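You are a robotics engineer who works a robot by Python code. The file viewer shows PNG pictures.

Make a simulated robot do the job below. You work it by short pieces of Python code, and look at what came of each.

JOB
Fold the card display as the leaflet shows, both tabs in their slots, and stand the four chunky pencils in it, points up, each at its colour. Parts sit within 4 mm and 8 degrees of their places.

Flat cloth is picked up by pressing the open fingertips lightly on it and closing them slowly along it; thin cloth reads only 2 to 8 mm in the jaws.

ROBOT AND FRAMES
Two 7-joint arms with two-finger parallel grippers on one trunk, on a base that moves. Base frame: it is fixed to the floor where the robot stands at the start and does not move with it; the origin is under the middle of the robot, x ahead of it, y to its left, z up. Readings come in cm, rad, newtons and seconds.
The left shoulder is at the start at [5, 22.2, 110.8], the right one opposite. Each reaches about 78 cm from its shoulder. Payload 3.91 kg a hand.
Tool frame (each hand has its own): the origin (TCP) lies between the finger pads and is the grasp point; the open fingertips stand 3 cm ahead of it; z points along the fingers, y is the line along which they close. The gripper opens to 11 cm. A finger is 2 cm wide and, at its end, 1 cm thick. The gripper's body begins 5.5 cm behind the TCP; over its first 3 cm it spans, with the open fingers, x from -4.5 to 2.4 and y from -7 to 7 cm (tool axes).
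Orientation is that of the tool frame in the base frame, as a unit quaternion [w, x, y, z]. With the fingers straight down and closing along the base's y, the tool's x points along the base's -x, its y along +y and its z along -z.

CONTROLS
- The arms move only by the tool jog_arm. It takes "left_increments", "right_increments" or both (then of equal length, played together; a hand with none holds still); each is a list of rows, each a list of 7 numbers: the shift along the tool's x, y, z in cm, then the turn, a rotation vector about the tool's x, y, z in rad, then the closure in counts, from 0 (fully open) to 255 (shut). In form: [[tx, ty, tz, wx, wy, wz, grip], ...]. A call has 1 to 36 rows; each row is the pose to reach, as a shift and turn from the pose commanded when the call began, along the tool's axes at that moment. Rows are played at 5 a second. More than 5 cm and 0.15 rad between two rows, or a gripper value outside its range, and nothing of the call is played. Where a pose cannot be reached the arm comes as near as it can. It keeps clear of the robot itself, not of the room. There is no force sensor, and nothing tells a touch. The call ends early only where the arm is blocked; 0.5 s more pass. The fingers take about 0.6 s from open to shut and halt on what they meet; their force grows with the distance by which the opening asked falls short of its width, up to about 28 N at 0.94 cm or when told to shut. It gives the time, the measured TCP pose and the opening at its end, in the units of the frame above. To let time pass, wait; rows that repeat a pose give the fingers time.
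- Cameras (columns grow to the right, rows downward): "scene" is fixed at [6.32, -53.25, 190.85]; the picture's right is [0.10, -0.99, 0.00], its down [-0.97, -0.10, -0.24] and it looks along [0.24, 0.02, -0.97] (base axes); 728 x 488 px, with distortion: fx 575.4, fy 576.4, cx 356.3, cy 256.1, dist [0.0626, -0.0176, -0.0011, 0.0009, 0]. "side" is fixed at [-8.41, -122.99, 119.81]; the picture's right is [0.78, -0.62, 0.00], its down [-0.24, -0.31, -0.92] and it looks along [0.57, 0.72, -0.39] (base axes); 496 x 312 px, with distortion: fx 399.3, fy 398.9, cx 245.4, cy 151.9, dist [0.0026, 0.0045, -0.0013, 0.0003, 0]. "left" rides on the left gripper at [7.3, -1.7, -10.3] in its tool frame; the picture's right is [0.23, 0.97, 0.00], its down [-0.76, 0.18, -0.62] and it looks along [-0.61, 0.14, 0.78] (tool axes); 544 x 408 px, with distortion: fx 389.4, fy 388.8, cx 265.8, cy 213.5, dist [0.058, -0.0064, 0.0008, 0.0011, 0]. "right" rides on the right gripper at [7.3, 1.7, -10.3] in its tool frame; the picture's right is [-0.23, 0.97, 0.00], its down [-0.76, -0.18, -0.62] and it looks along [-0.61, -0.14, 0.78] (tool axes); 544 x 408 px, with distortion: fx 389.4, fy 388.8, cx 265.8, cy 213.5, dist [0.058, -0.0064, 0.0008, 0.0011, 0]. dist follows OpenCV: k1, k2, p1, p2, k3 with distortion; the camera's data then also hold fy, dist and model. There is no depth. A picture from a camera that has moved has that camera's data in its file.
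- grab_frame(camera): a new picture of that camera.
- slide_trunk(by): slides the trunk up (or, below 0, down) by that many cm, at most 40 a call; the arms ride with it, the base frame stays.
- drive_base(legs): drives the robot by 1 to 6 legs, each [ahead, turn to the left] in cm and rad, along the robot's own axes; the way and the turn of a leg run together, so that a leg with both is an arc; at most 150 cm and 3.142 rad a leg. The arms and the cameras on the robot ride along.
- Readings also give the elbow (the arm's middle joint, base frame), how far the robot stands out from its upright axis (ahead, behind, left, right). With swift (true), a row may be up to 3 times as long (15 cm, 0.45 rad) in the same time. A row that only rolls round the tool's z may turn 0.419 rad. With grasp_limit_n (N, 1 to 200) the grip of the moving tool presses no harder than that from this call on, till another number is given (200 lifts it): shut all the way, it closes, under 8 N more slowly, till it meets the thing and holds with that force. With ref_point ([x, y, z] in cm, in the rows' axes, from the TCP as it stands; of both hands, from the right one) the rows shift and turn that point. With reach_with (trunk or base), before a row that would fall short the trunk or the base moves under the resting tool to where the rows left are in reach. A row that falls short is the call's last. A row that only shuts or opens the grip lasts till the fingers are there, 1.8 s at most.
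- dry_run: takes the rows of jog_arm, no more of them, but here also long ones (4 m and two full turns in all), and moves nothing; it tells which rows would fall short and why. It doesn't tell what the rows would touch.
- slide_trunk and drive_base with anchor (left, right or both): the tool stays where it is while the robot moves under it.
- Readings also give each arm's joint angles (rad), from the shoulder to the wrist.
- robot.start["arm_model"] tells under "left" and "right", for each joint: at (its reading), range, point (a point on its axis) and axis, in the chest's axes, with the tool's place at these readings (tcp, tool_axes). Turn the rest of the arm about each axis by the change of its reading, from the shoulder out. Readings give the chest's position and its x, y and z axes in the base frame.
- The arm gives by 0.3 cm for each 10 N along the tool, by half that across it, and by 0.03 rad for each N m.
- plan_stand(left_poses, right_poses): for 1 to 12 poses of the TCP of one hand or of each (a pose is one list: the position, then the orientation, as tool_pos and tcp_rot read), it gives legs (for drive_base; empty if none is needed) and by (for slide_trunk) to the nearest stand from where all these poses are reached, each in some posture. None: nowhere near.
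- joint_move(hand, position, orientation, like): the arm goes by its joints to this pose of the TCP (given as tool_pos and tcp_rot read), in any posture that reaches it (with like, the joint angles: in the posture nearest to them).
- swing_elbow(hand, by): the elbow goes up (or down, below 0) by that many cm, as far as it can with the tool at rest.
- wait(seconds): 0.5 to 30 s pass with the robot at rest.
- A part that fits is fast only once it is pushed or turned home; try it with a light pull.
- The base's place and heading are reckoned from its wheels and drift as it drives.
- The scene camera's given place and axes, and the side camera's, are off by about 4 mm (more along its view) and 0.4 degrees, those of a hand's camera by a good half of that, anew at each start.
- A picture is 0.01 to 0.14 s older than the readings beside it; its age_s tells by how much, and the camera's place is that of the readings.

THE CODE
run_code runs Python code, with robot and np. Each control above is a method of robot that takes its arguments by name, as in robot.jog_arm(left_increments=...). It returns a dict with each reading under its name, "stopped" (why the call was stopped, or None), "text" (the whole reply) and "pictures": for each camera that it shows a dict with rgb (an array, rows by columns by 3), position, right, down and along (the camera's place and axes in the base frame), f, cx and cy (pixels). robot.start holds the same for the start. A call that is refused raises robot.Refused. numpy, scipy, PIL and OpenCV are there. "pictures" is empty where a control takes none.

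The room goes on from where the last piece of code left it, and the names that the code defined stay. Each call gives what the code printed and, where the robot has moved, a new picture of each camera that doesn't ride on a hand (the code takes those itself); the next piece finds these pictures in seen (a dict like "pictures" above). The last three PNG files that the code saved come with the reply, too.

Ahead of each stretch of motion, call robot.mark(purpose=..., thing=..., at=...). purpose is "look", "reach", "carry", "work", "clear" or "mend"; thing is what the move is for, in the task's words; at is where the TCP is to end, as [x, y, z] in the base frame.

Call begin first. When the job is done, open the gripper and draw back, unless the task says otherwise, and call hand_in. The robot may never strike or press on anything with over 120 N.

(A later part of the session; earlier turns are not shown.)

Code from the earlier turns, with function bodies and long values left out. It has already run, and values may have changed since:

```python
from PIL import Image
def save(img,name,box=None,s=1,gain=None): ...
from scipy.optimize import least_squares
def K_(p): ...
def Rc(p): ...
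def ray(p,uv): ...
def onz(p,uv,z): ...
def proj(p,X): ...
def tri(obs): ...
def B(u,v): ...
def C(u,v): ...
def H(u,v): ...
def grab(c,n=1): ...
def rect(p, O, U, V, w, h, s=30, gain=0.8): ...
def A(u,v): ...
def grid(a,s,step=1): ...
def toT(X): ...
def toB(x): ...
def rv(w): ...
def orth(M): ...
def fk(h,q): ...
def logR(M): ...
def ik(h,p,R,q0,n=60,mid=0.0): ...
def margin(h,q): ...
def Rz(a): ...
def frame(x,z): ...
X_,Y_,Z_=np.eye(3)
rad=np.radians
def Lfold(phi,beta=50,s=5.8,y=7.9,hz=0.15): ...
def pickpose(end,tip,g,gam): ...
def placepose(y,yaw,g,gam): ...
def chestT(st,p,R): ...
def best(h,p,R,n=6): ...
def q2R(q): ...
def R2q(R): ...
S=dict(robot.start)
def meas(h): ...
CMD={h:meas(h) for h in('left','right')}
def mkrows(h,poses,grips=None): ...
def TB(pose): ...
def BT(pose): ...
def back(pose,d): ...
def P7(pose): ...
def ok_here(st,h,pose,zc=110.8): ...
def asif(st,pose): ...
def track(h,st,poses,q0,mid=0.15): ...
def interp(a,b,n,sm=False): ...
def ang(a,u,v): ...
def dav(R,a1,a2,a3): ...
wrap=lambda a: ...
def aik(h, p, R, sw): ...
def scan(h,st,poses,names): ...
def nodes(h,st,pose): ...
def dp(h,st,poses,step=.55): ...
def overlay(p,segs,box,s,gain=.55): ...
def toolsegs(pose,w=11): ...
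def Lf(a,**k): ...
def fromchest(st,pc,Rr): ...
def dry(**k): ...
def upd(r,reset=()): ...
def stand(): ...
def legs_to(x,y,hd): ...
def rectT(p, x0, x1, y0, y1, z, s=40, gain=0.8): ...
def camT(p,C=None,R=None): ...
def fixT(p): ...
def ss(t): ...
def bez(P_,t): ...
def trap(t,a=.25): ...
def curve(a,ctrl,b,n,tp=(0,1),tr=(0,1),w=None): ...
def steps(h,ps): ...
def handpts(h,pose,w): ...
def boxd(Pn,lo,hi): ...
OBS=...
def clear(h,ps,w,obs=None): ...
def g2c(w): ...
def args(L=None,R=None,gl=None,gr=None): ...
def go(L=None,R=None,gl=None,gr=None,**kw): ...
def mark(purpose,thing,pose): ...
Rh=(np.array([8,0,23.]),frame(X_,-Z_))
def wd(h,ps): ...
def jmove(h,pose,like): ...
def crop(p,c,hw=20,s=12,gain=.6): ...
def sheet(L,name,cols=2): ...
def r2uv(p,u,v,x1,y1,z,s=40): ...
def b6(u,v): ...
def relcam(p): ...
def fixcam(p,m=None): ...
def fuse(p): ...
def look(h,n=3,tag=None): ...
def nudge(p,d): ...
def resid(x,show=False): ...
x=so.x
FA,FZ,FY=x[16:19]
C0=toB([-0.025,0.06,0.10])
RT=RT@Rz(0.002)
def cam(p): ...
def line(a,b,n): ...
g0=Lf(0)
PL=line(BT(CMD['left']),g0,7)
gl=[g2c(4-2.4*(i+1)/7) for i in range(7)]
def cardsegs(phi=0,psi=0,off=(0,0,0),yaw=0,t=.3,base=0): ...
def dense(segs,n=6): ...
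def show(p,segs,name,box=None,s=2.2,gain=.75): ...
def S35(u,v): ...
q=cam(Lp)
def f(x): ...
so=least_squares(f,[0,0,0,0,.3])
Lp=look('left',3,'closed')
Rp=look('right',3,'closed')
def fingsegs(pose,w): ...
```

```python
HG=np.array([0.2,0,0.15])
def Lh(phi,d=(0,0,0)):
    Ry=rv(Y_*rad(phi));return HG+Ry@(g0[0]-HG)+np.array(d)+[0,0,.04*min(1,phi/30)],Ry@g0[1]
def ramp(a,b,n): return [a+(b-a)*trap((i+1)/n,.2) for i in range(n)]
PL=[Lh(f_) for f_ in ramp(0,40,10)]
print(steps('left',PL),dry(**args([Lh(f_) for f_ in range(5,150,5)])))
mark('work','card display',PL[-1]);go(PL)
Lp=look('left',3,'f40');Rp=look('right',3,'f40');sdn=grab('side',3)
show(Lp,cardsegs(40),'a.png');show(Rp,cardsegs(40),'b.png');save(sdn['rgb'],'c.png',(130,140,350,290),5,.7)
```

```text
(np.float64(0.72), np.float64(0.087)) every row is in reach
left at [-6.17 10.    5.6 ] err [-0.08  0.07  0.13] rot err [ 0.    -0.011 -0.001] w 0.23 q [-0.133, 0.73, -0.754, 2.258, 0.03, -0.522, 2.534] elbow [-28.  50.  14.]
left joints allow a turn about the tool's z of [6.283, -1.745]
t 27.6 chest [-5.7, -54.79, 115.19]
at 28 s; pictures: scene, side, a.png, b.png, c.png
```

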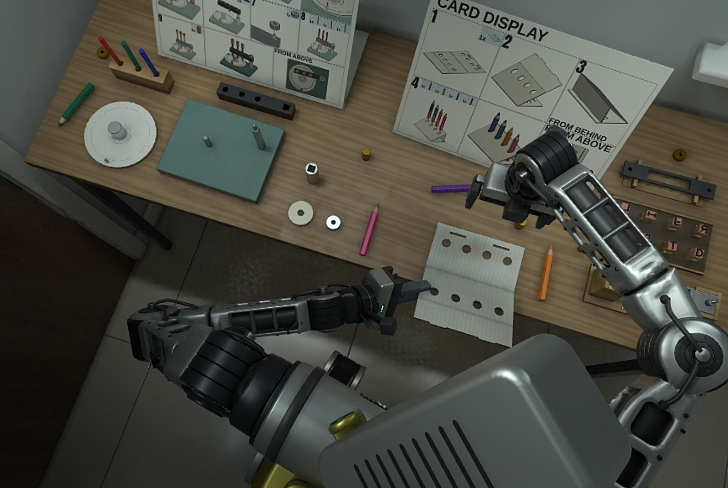

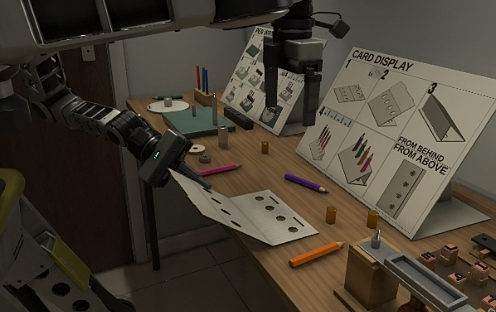

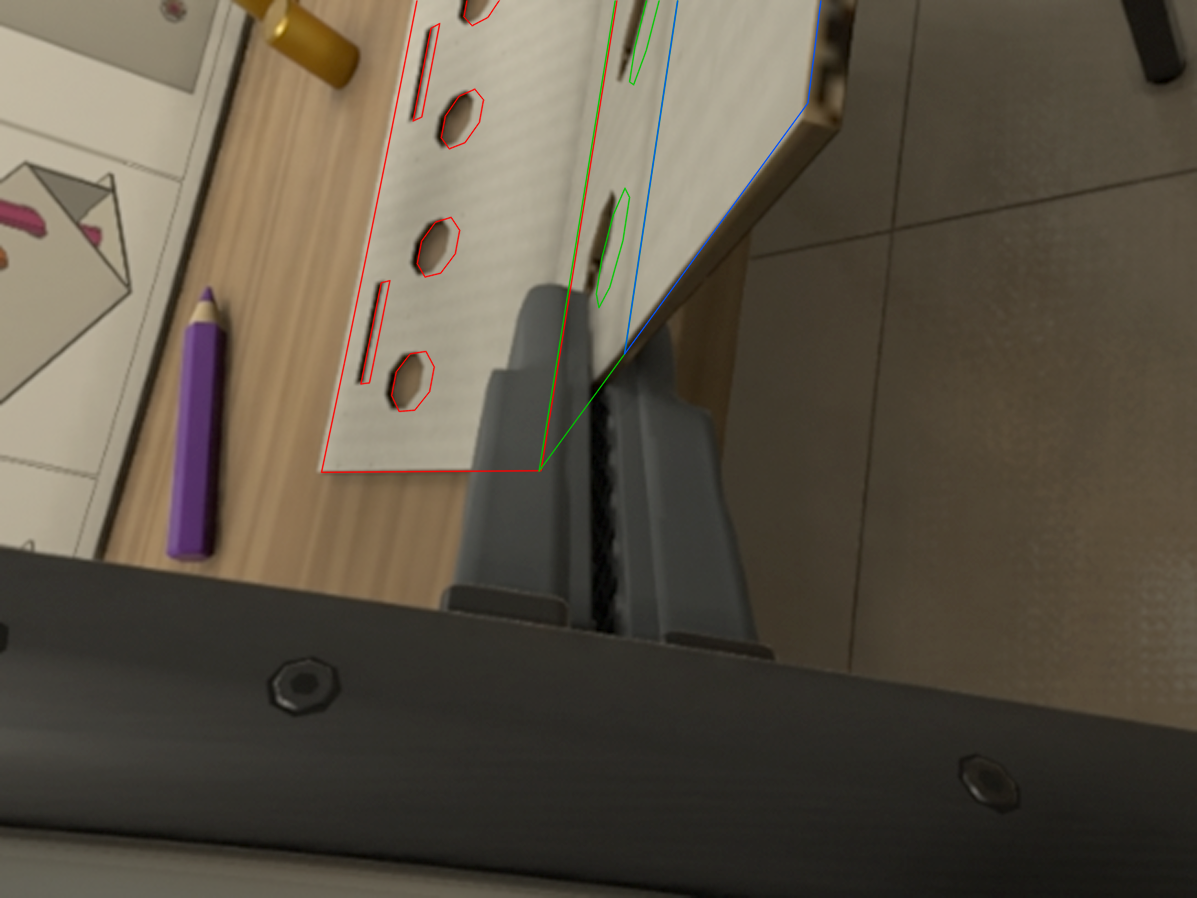

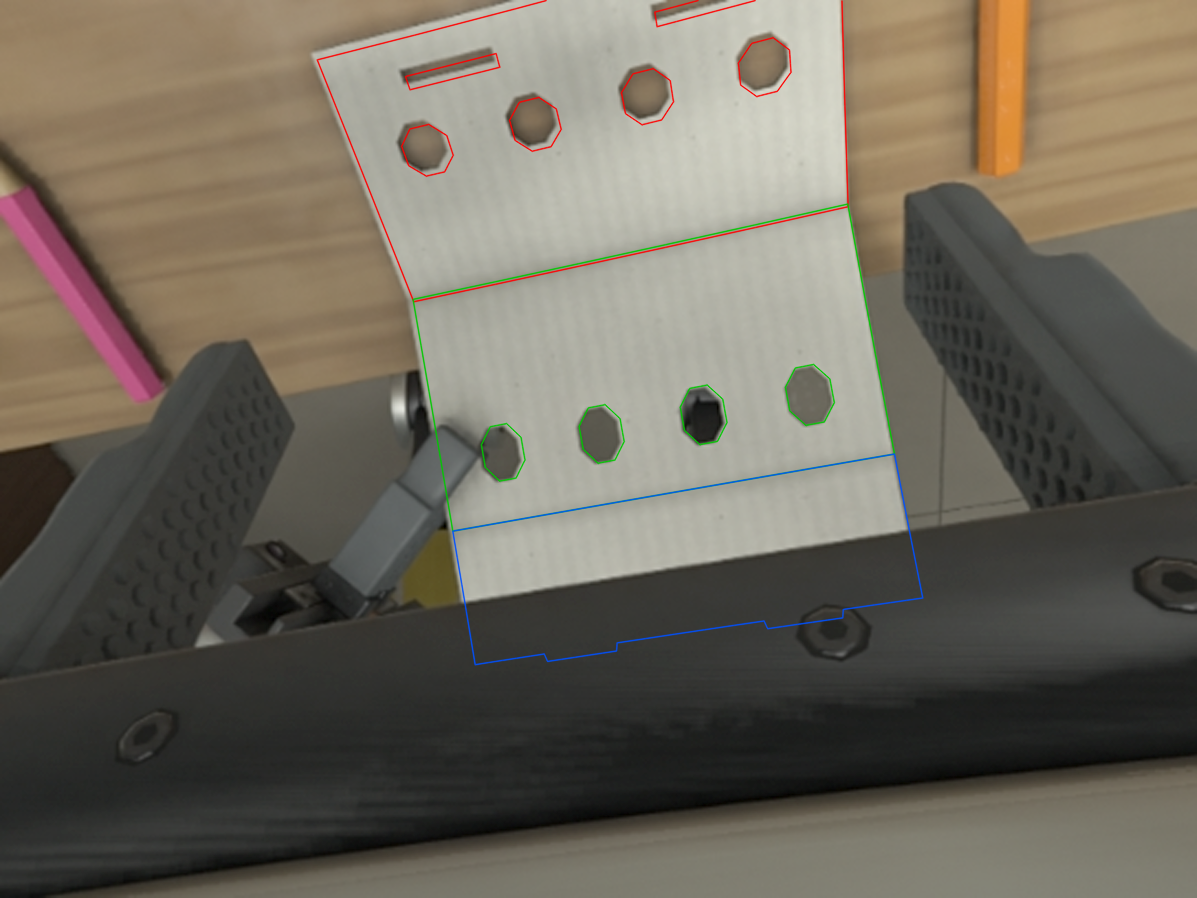

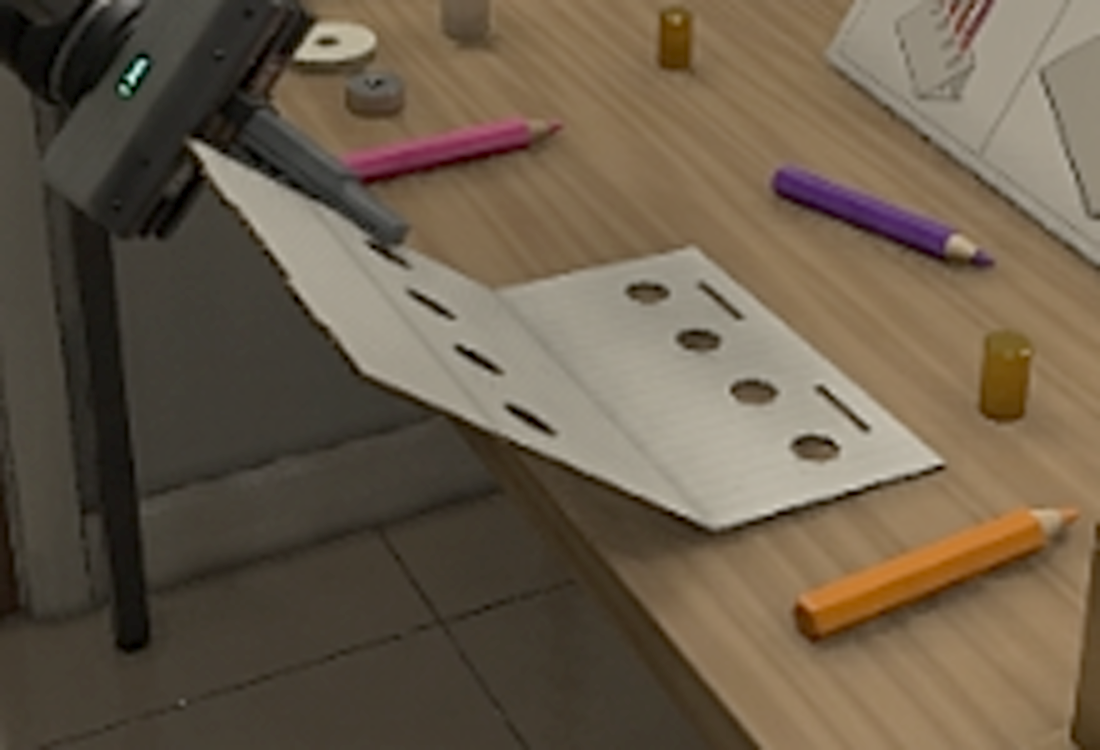

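```python
PL=[Lh(f_) for f_ in ramp(40,115,16)]
Rh2=(np.array([7.0,0,21.5]),Rh[1]);PR=line(BT(CMD['right']),Rh2,16);gr=[255*ss((i+1)/12) for i in range(16)]
print(steps('left',PL),dry(**args(PL,PR,None,gr)))
mark('work','card display',PL[-1]);go(PL,PR,None,gr)
Lp=look('left',3,'f115');Rp=look('right',3,'f115');sdn=grab('side',3)
show(Lp,cardsegs(115,0,(.15,.1,0)),'a.png');show(Rp,cardsegs(115,0,(.15,.1,0)),'b.png');show(sdn,cardsegs(115,0,(.15,.1,0)),'c.png',(170,110,370,270),5.5)
```

```text
(np.float64(0.84), np.float64(0.102)) every row is in reach
left at [3.69 9.81 7.85] err [ 0.02 -0.12  0.22] rot err [ 0.001 -0.003 -0.004] w 0.21 q [0.632, 0.628, -0.787, 1.583, 1.698, -1.267, 2.496] elbow [-11.  44.  18.]
right at [ 6.9   0.01 21.48] err [-0.1   0.01 -0.02] rot err [-0.002 -0.002  0.001] w 0.0 q [1.717, 0.202, -1.674, 1.356, -1.419, 1.531, 0.934] elbow [-12. -22.  41.]
left joints allow a turn about the tool's z of [5.411, -0.524]
right joints allow a turn about the tool's z of [2.094, -3.84]
t 31.0 chest [-5.69, -54.79, 115.17]
at 31 s; pictures: scene, side, a.png, b.png, c.png
```

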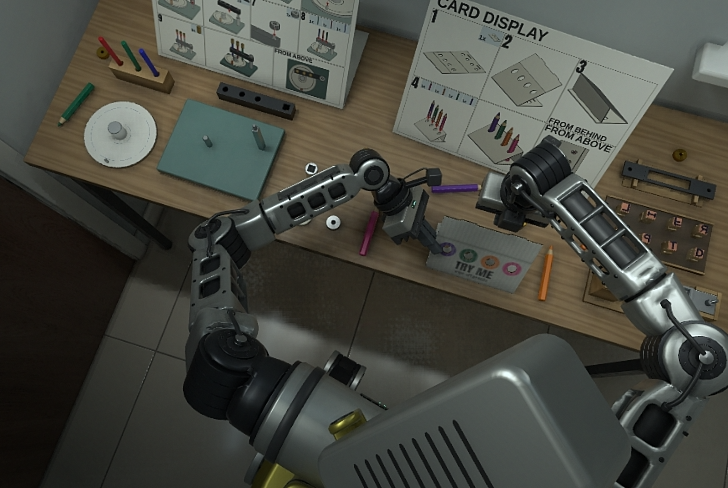

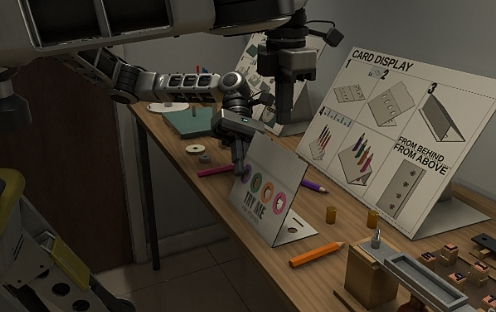

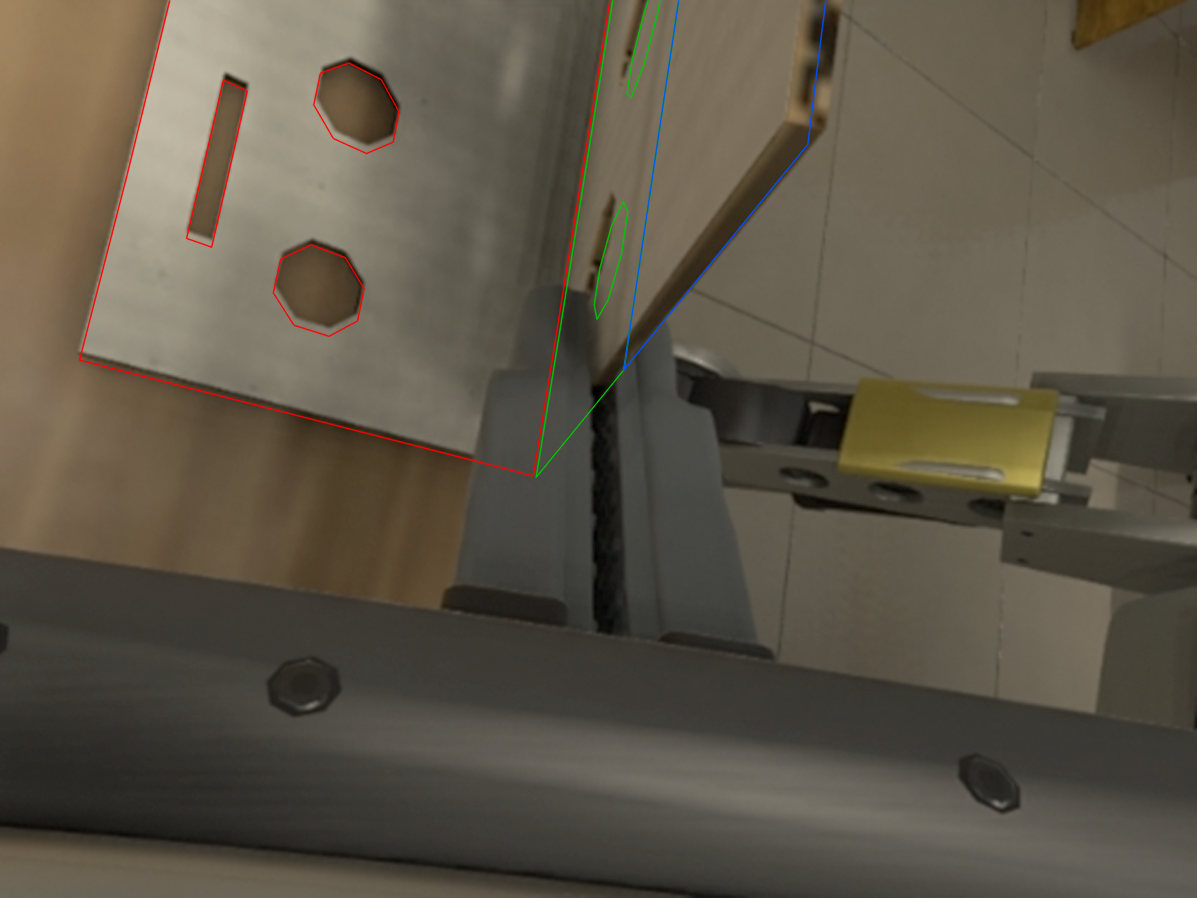

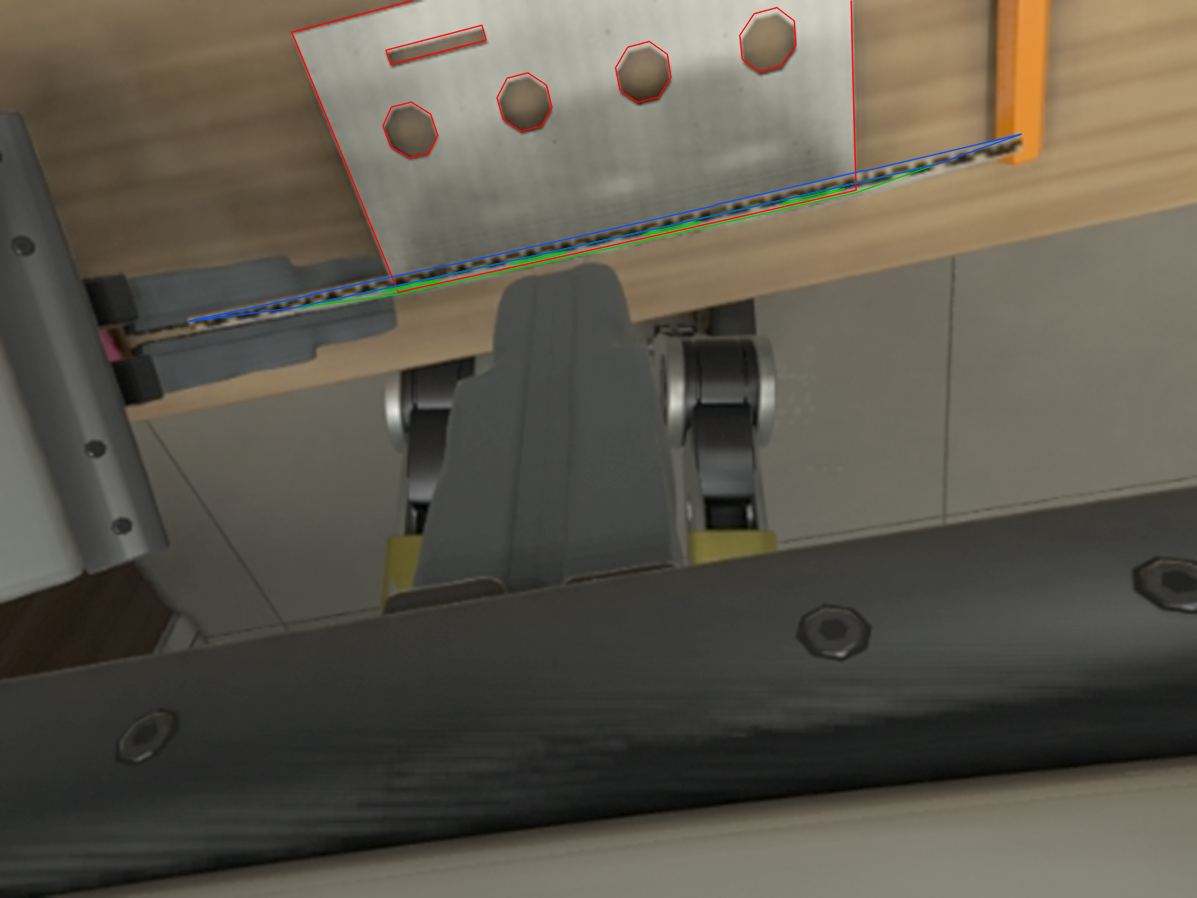

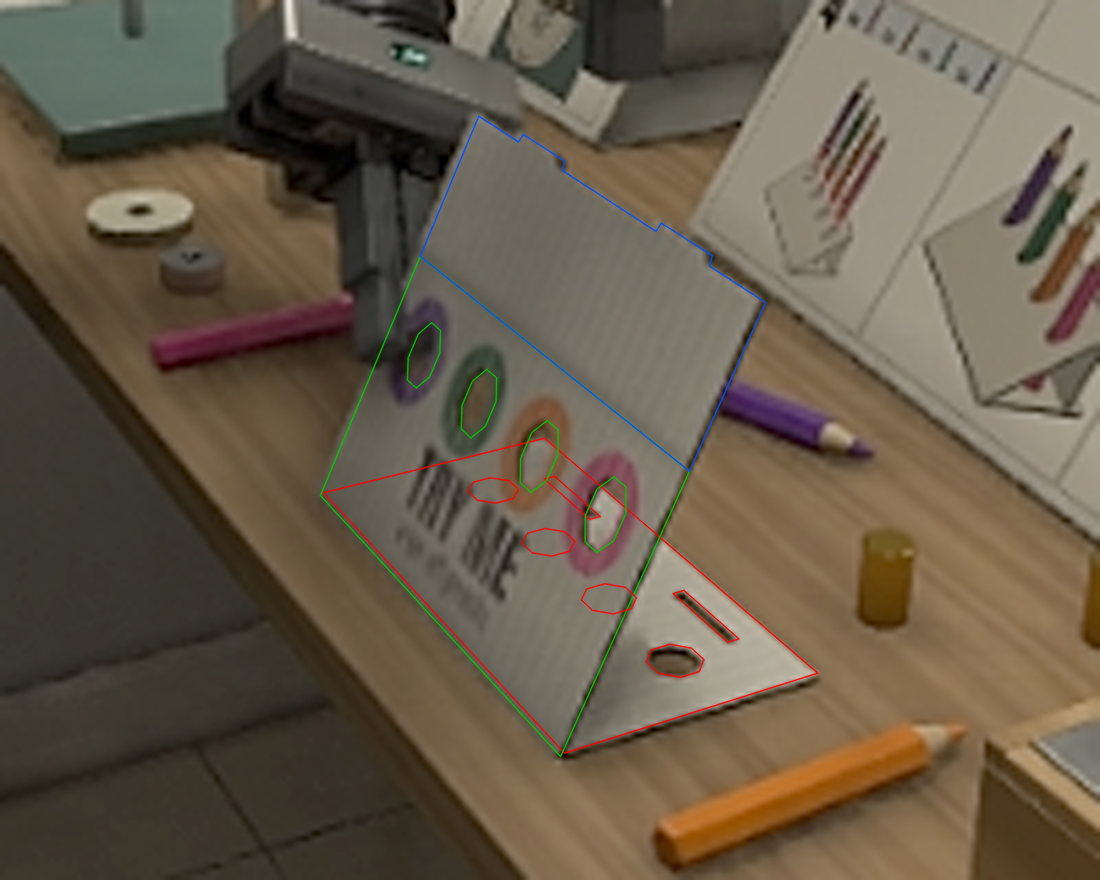

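```python
H1=np.array([0.1,0,0.15])
def Rpush(phi,psi,r=None,tilt=None,y=0.,gap=0.):
    el=rad(180-phi);H2=H1+9.95*np.array([np.cos(el),0,np.sin(el)]);e=el-rad(psi);ed=np.degrees(e)
    tl=rad(8*ss(-ed/70) if tilt is None else tilt);R=frame([np.cos(tl),0,-np.sin(tl)],[-np.sin(tl),0,-np.cos(tl)])
    side=1 if e+tl>0 else -1
    if r is None: r=5.0 if side>0 else 3.08+1.3*ss(-ed/45)
    c=H2+r*np.array([np.cos(e),0,np.sin(e)])+(.15+gap)*np.array([-np.sin(e),0,np.cos(e)])+y*Y_
    return c-R@np.array([side*FA,0,FZ]),R
c0=Rpush(115,0,gap=.5);a=BT(CMD['right'])
PR=curve(a,[(2.6,0,21),(3.2,0,17.2)],c0,8)
PR+=[Rpush(115,p_) for p_ in ramp(0,110,22)]
for p in PR[::2]: print((p[0]+p[1]@[0,0,FZ]).round(2),end=' ')
print(steps('right',PR),dry(**args(None,PR)))
Lpts=handpts('left',BT(CMD['left']),.3);print('hand-hand',min(np.linalg.norm(Lpts[:,None]-handpts('right',q,0)[None],axis=2).min() for q in PR))
el=rad(65);print('gap to panel on the way in',[round(float((p[0]+p[1]@[FA,0,FZ]-H1)@[-np.sin(el),0,np.cos(el)]),2) for p in PR[:9]])
```

```text
[ 6.48  0.   18.53] [ 4.12  0.   17.26] [ 3.7   0.   15.21] [ 4.67  0.   14.03] [ 5.38  0.   13.74] [ 5.82  0.   13.51] [ 6.61  0.   12.96] [ 7.36  0.   12.16] [ 7.91  0.   11.22] [ 8.24  0.   10.18] [8.36 0.   9.18] [8.6  0.   8.41] [8.83 0.   7.43] [8.72 0.   6.52] [8.5  0.   6.12] (np.float64(1.38), np.float64(0.018)) every row is in reach
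hand-hand 5.370645875367433
gap to panel on the way in [1.12, 2.1, 2.72, 2.7, 2.23, 1.49, 0.86, 0.65, 0.09]
at 31 s; pictures: scene, side
```

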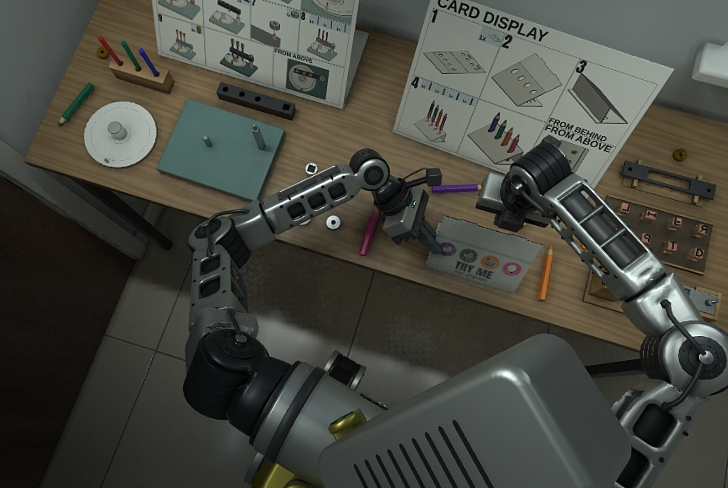

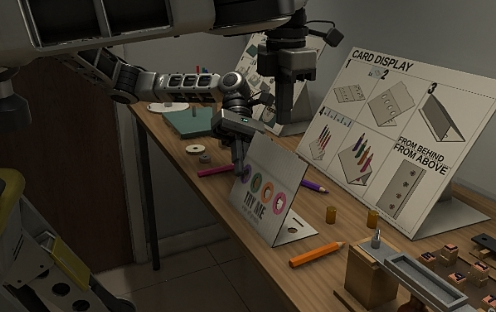

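```python
YP=1.5
c0=Rpush(115,0,gap=.5,y=YP)
PR=curve(a,[(2.8,.7,21),(3.4,YP,17.6)],c0,7)+[Rpush(115,p_,y=YP) for p_ in np.r_[2,6,np.linspace(11,46,7),50]]
print('hand-hand',min(np.linalg.norm(Lpts[:,None]-handpts('right',q,0)[None],axis=2).min() for q in PR+[Rpush(115,110,y=YP)]))
mark('work','card display',PR[-1]);go([Lh(115)]*len(PR),PR)
Lp=look('left',3,'p50');Rp=look('right',3,'p50');sdn=grab('side',3)
sg=cardsegs(115,50,(.1,.05,0))
show(Lp,sg,'a.png');show(Rp,sg,'b.png');show(sdn,sg,'c.png',(170,110,370,270),5.5)
```

```text
hand-hand 3.9594149481080083
left at [3.77 9.91 7.6 ] err [ 0.1  -0.02 -0.03] rot err [-0.007  0.012  0.004] w 0.22 q [0.628, 0.627, -0.782, 1.578, 1.707, -1.265, 2.498] elbow [-11.  45.  18.]
right at [ 8.09  1.69 13.76] err [-0.04  0.19  0.26] rot err [0.    0.    0.001] w 0.0 q [1.593, 0.122, -1.761, 1.258, -1.492, 1.398, 0.916] elbow [-11. -20.  38.]
left joints allow a turn about the tool's z of [5.411, -0.524]
right joints allow a turn about the tool's z of [2.094, -3.84]
t 34.7 chest [-5.78, -54.71, 115.16]
at 35 s; pictures: scene, side, a.png, b.png, c.png
```

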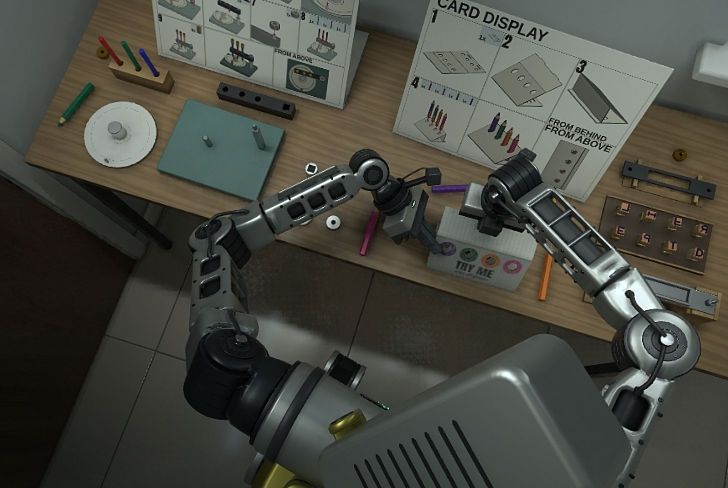

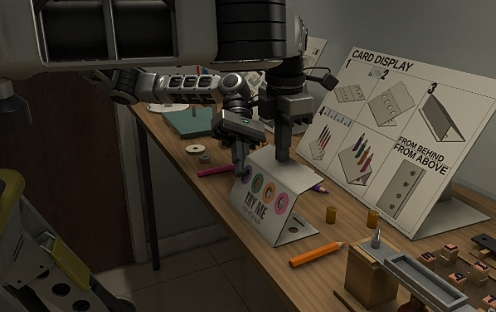

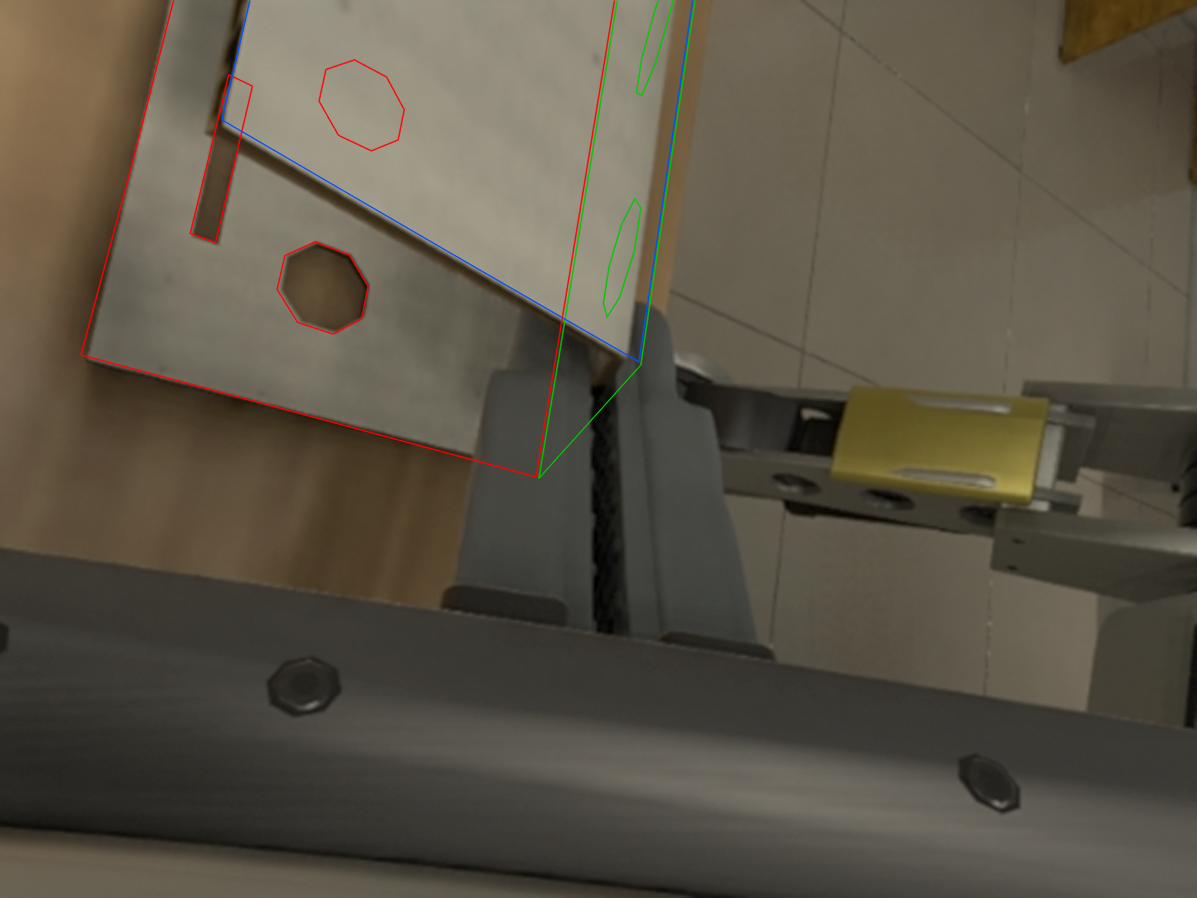

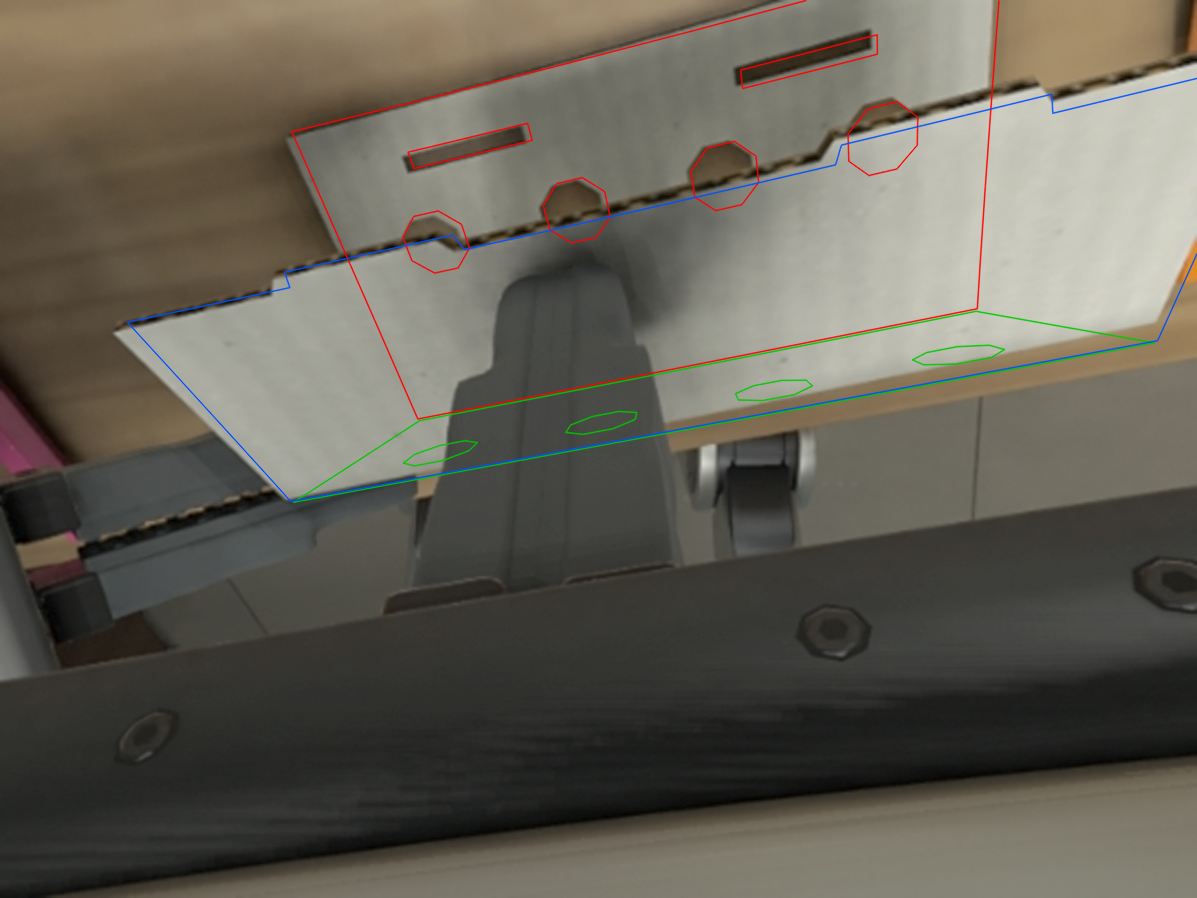

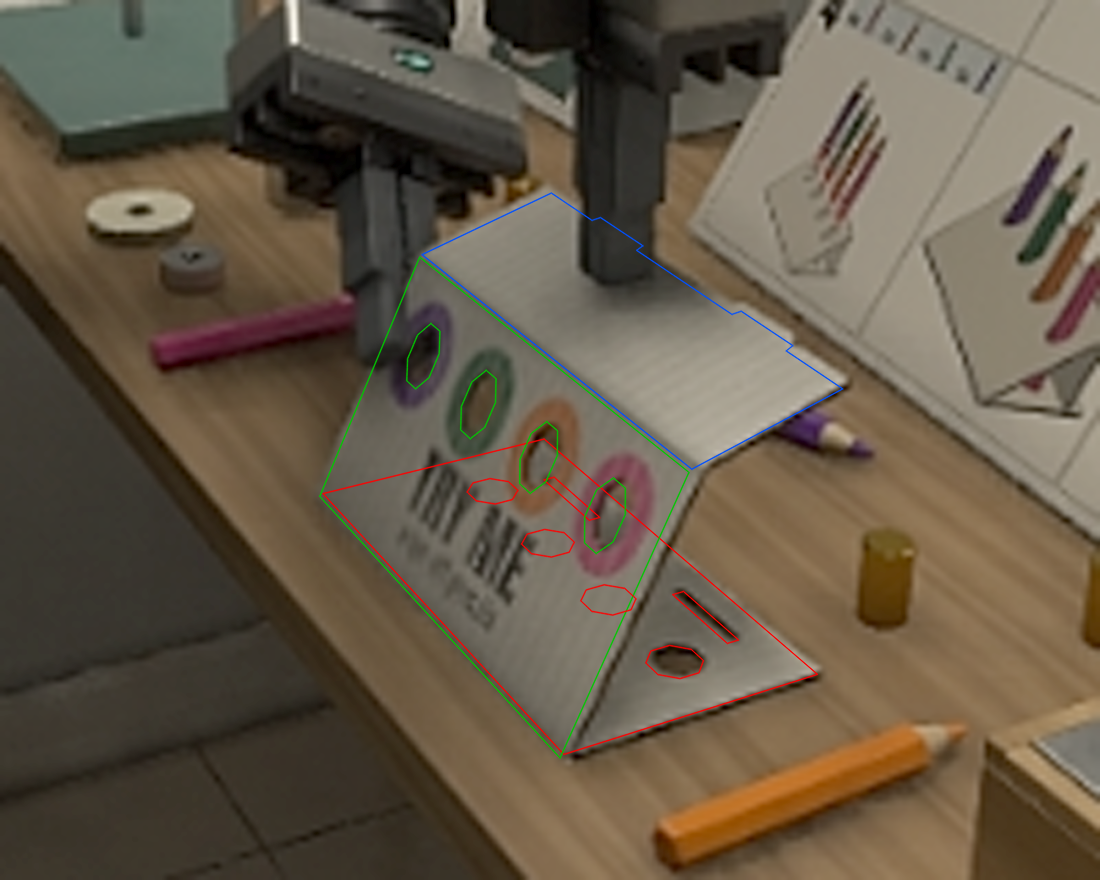

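```python
H1=np.array([0.2,0,0.15])
def Rp2(phi,psi,y=YP,gap=0.):
    ed=180-phi-psi;tl=14*ss((15-ed)/28)-6*ss((-ed-40)/40)
    r=5.15 if ed+tl>0 else 5.15-2*FA+1.15*ss((-ed-22)/40)
    return Rpush(phi,psi,r,tl,y,gap)
PR=[Rp2(115,p_) for p_ in ramp(50,110,15)]
for p in PR[::2]: print((p[0]+p[1]@[0,0,FZ]).round(2),end=' ')
d=dry(**args(None,PR));print(steps('right',PR),d,wd('right',PR))
print('hand-hand',min(np.linalg.norm(Lpts[:,None]-handpts('right',q,0)[None],axis=2).min() for q in PR))
if d.startswith('every'):
    mark('work','card display',PR[-1]);go([Lh(115)]*len(PR),PR)
    Lp=look('left',3,'p110');Rp=look('right',3,'p110');sdn=grab('side',3)
    sg=cardsegs(115,110,(.15,.05,0))
    show(Lp,sg,'a.png');show(Rp,sg,'b.png');show(sdn,sg,'c.png',(170,110,370,270),5.5)
```

```text
[ 8.4   1.5  10.57] [ 8.53  1.5  10.03] [8.61 1.5  9.25] [8.53 1.5  8.43] [8.38 1.5  7.84] [8.31 1.5  7.22] [8.27 1.5  6.53] [8.23 1.5  6.26] (np.float64(0.46), np.float64(0.064)) every row is in reach (np.float64(50.1), np.float64(55.7))
hand-hand 3.819774057380763
left at [ 3.57 10.    7.72] err [-0.1   0.07  0.09] rot err [-0.005  0.005 -0.001] w 0.22 q [0.628, 0.628, -0.784, 1.583, 1.703, -1.264, 2.496] elbow [-12.  44.  18.]
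right at [8.9  1.45 9.26] err [-0.01 -0.05  0.19] rot err [0.002 0.004 0.004] w 0.0 q [1.461, -0.073, -1.761, 0.78, -1.372, 1.562, 0.628] elbow [-10. -14.  34.]
left joints allow a turn about the tool's z of [5.411, -0.524]
right joints allow a turn about the tool's z of [2.443, -3.665]
t 37.9 chest [-5.78, -54.71, 115.16]
at 38 s; pictures: scene, side, a.png, b.png, c.png
```

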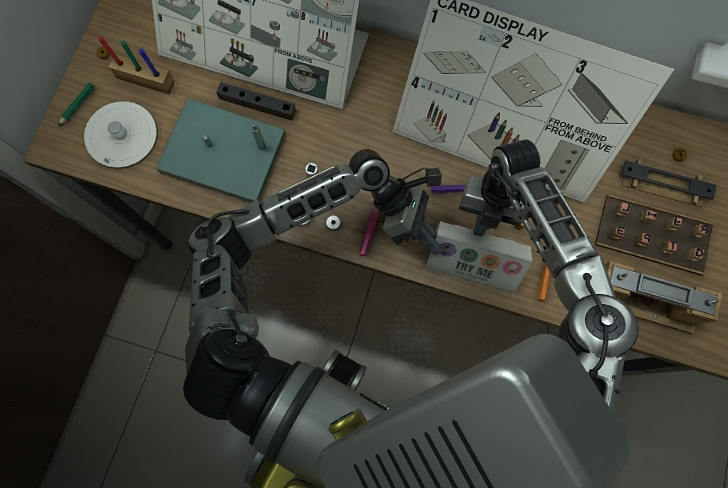

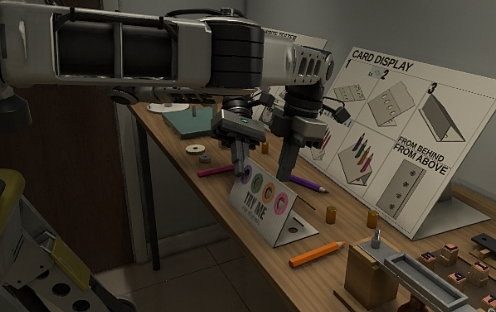

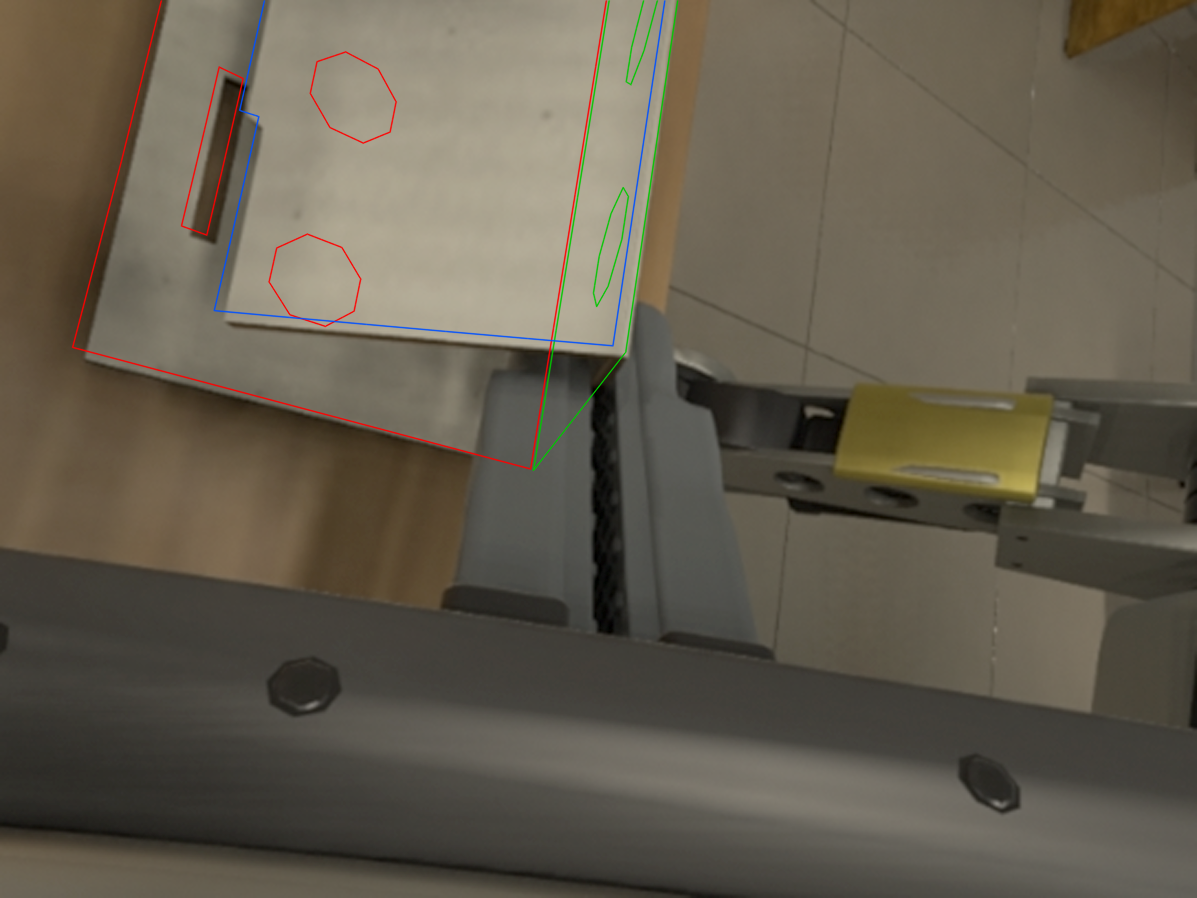

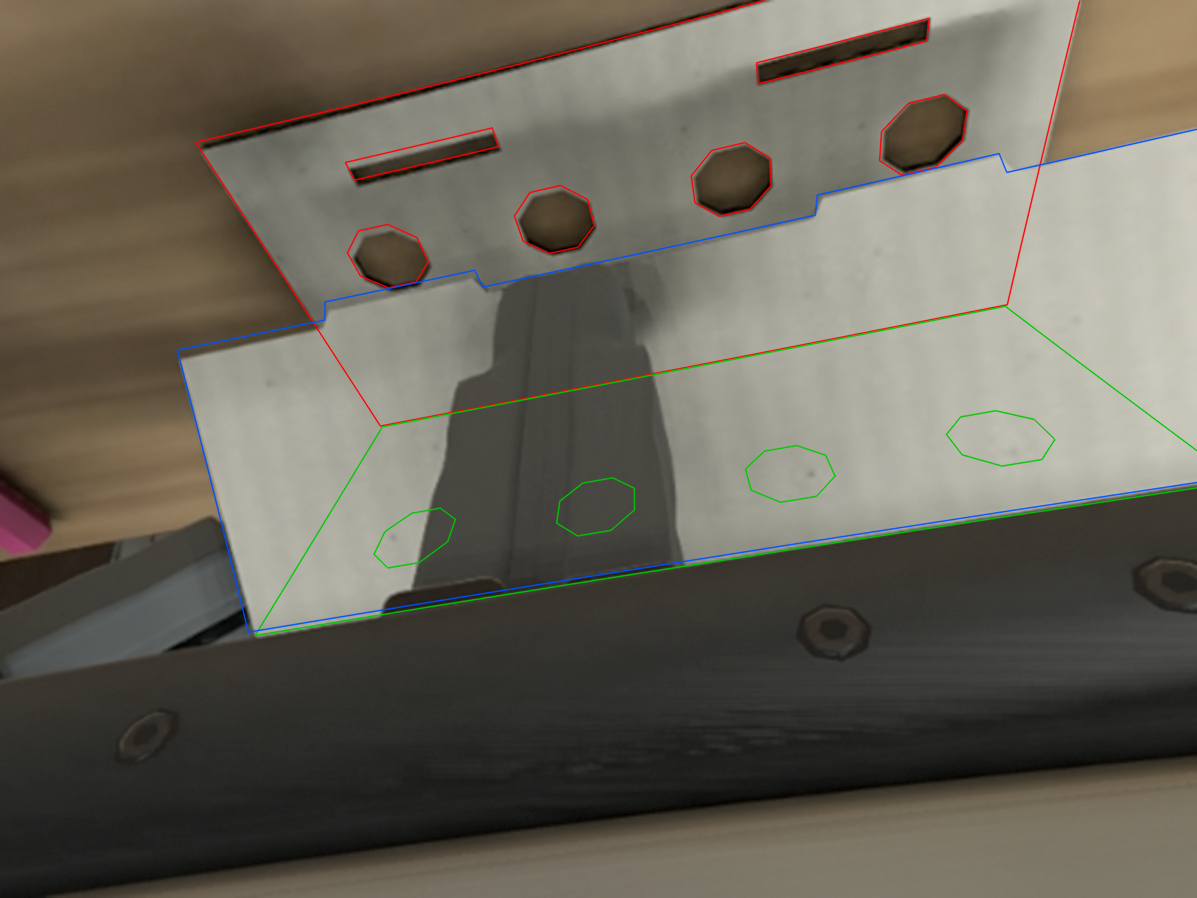

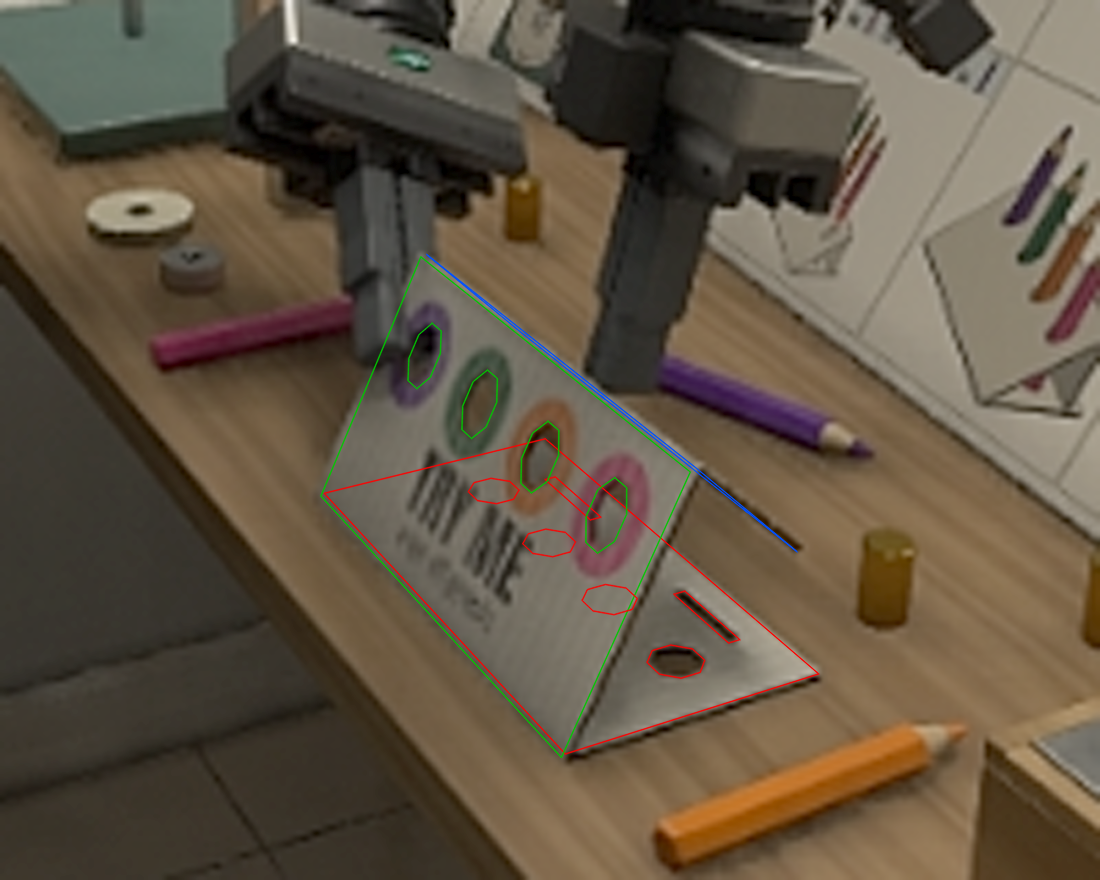

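```python
H1=np.array([0.1,0,0.15])
def Rp3(phi,psi,tl=6,r=4.3,y=1.0,gap=0.): return Rpush(phi,psi,r,tl,y,gap)
n=14;ts=ramp(0,1,n)
PL=[Lh(115+23*t) for t in ts];PR=[Rpush(115+23*t,110+12*t,3.93+.37*t,13.7-7.7*t,1.5-.5*t) for t in ts]
print(steps('right',PR),steps('left',PL),wd('right',PR+[Rp3(145,125)]),wd('left',PL+[Lh(146)]))
ob={k:v for k,v in OBS.items() if k!='card'};ob['purple']=((15.2,1,0),(20.5,13,1.4));ob['pink']=((-2,21,0),(10,22.6,1.4))
print(clear('left',[Lh(138),Lh(146)],.3,ob),clear('right',[Rp3(145,125)],0,ob))
print('hand-hand',min(np.linalg.norm(handpts('left',p,.3)[:,None]-handpts('right',q,0)[None],axis=2).min() for p,q in zip(PL+[Lh(146)],PR+[Rp3(145,125)])))
d=dry(**args(PL+[Lh(142),Lh(146)],PR+[Rp3(142,124),Rp3(145,125)]));print(d)
if d.startswith('every'):
    mark('work','tabs',PR[-1]);go(PL,PR)
    Lp=look('left',3,'f138');Rp=look('right',3,'f138');sdn=grab('side',3)
    sg=cardsegs(138,122,(.1,.05,0))
    show(Lp,sg,'a.png');show(Rp,sg,'b.png');show(sdn,sg,'c.png',(190,130,370,270),6)
```

```text
(np.float64(0.35), np.float64(0.012)) (np.float64(0.29), np.float64(0.036)) (np.float64(54.4), np.float64(55.5)) (np.float64(44.2), np.float64(54.8))
{'table': np.float64(1.45), 'fixture': np.float64(28.53), 'y1': np.float64(14.12), 'y2': np.float64(21.09), 'wall': np.float64(68.88), 'purple': np.float64(2.16), 'pink': np.float64(3.16), 'leaflet': np.float64(7.6)} {'table': np.float64(1.24), 'fixture': np.float64(17.2), 'y1': np.float64(5.73), 'y2': np.float64(10.73), 'wall': np.float64(92.2), 'purple': np.float64(4.86), 'pink': np.float64(17.01), 'leaflet': np.float64(9.6)}
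hand-hand 3.972098082543262
every row is in reach
left at [6.09 9.92 5.63] err [-0.21 -0.01 -0.05] rot err [ 0.002  0.007 -0.012] w 0.22 q [0.75, 0.445, -0.799, 1.089, 1.901, -1.545, 2.478] elbow [-9. 39. 18.]
right at [9.79 0.96 5.39] err [ 0.15 -0.04  0.02] rot err [-0.002 -0.004 -0.005] w 0.0 q [1.419, -0.007, -1.808, 0.909, -1.48, 1.367, 0.709] elbow [-10. -16.  32.]
left joints allow a turn about the tool's z of [5.411, -0.524]
right joints allow a turn about the tool's z of [2.269, -3.665]
t 41.2 chest [-5.78, -54.72, 115.16]
at 41 s; pictures: scene, side, a.png, b.png, c.png
```

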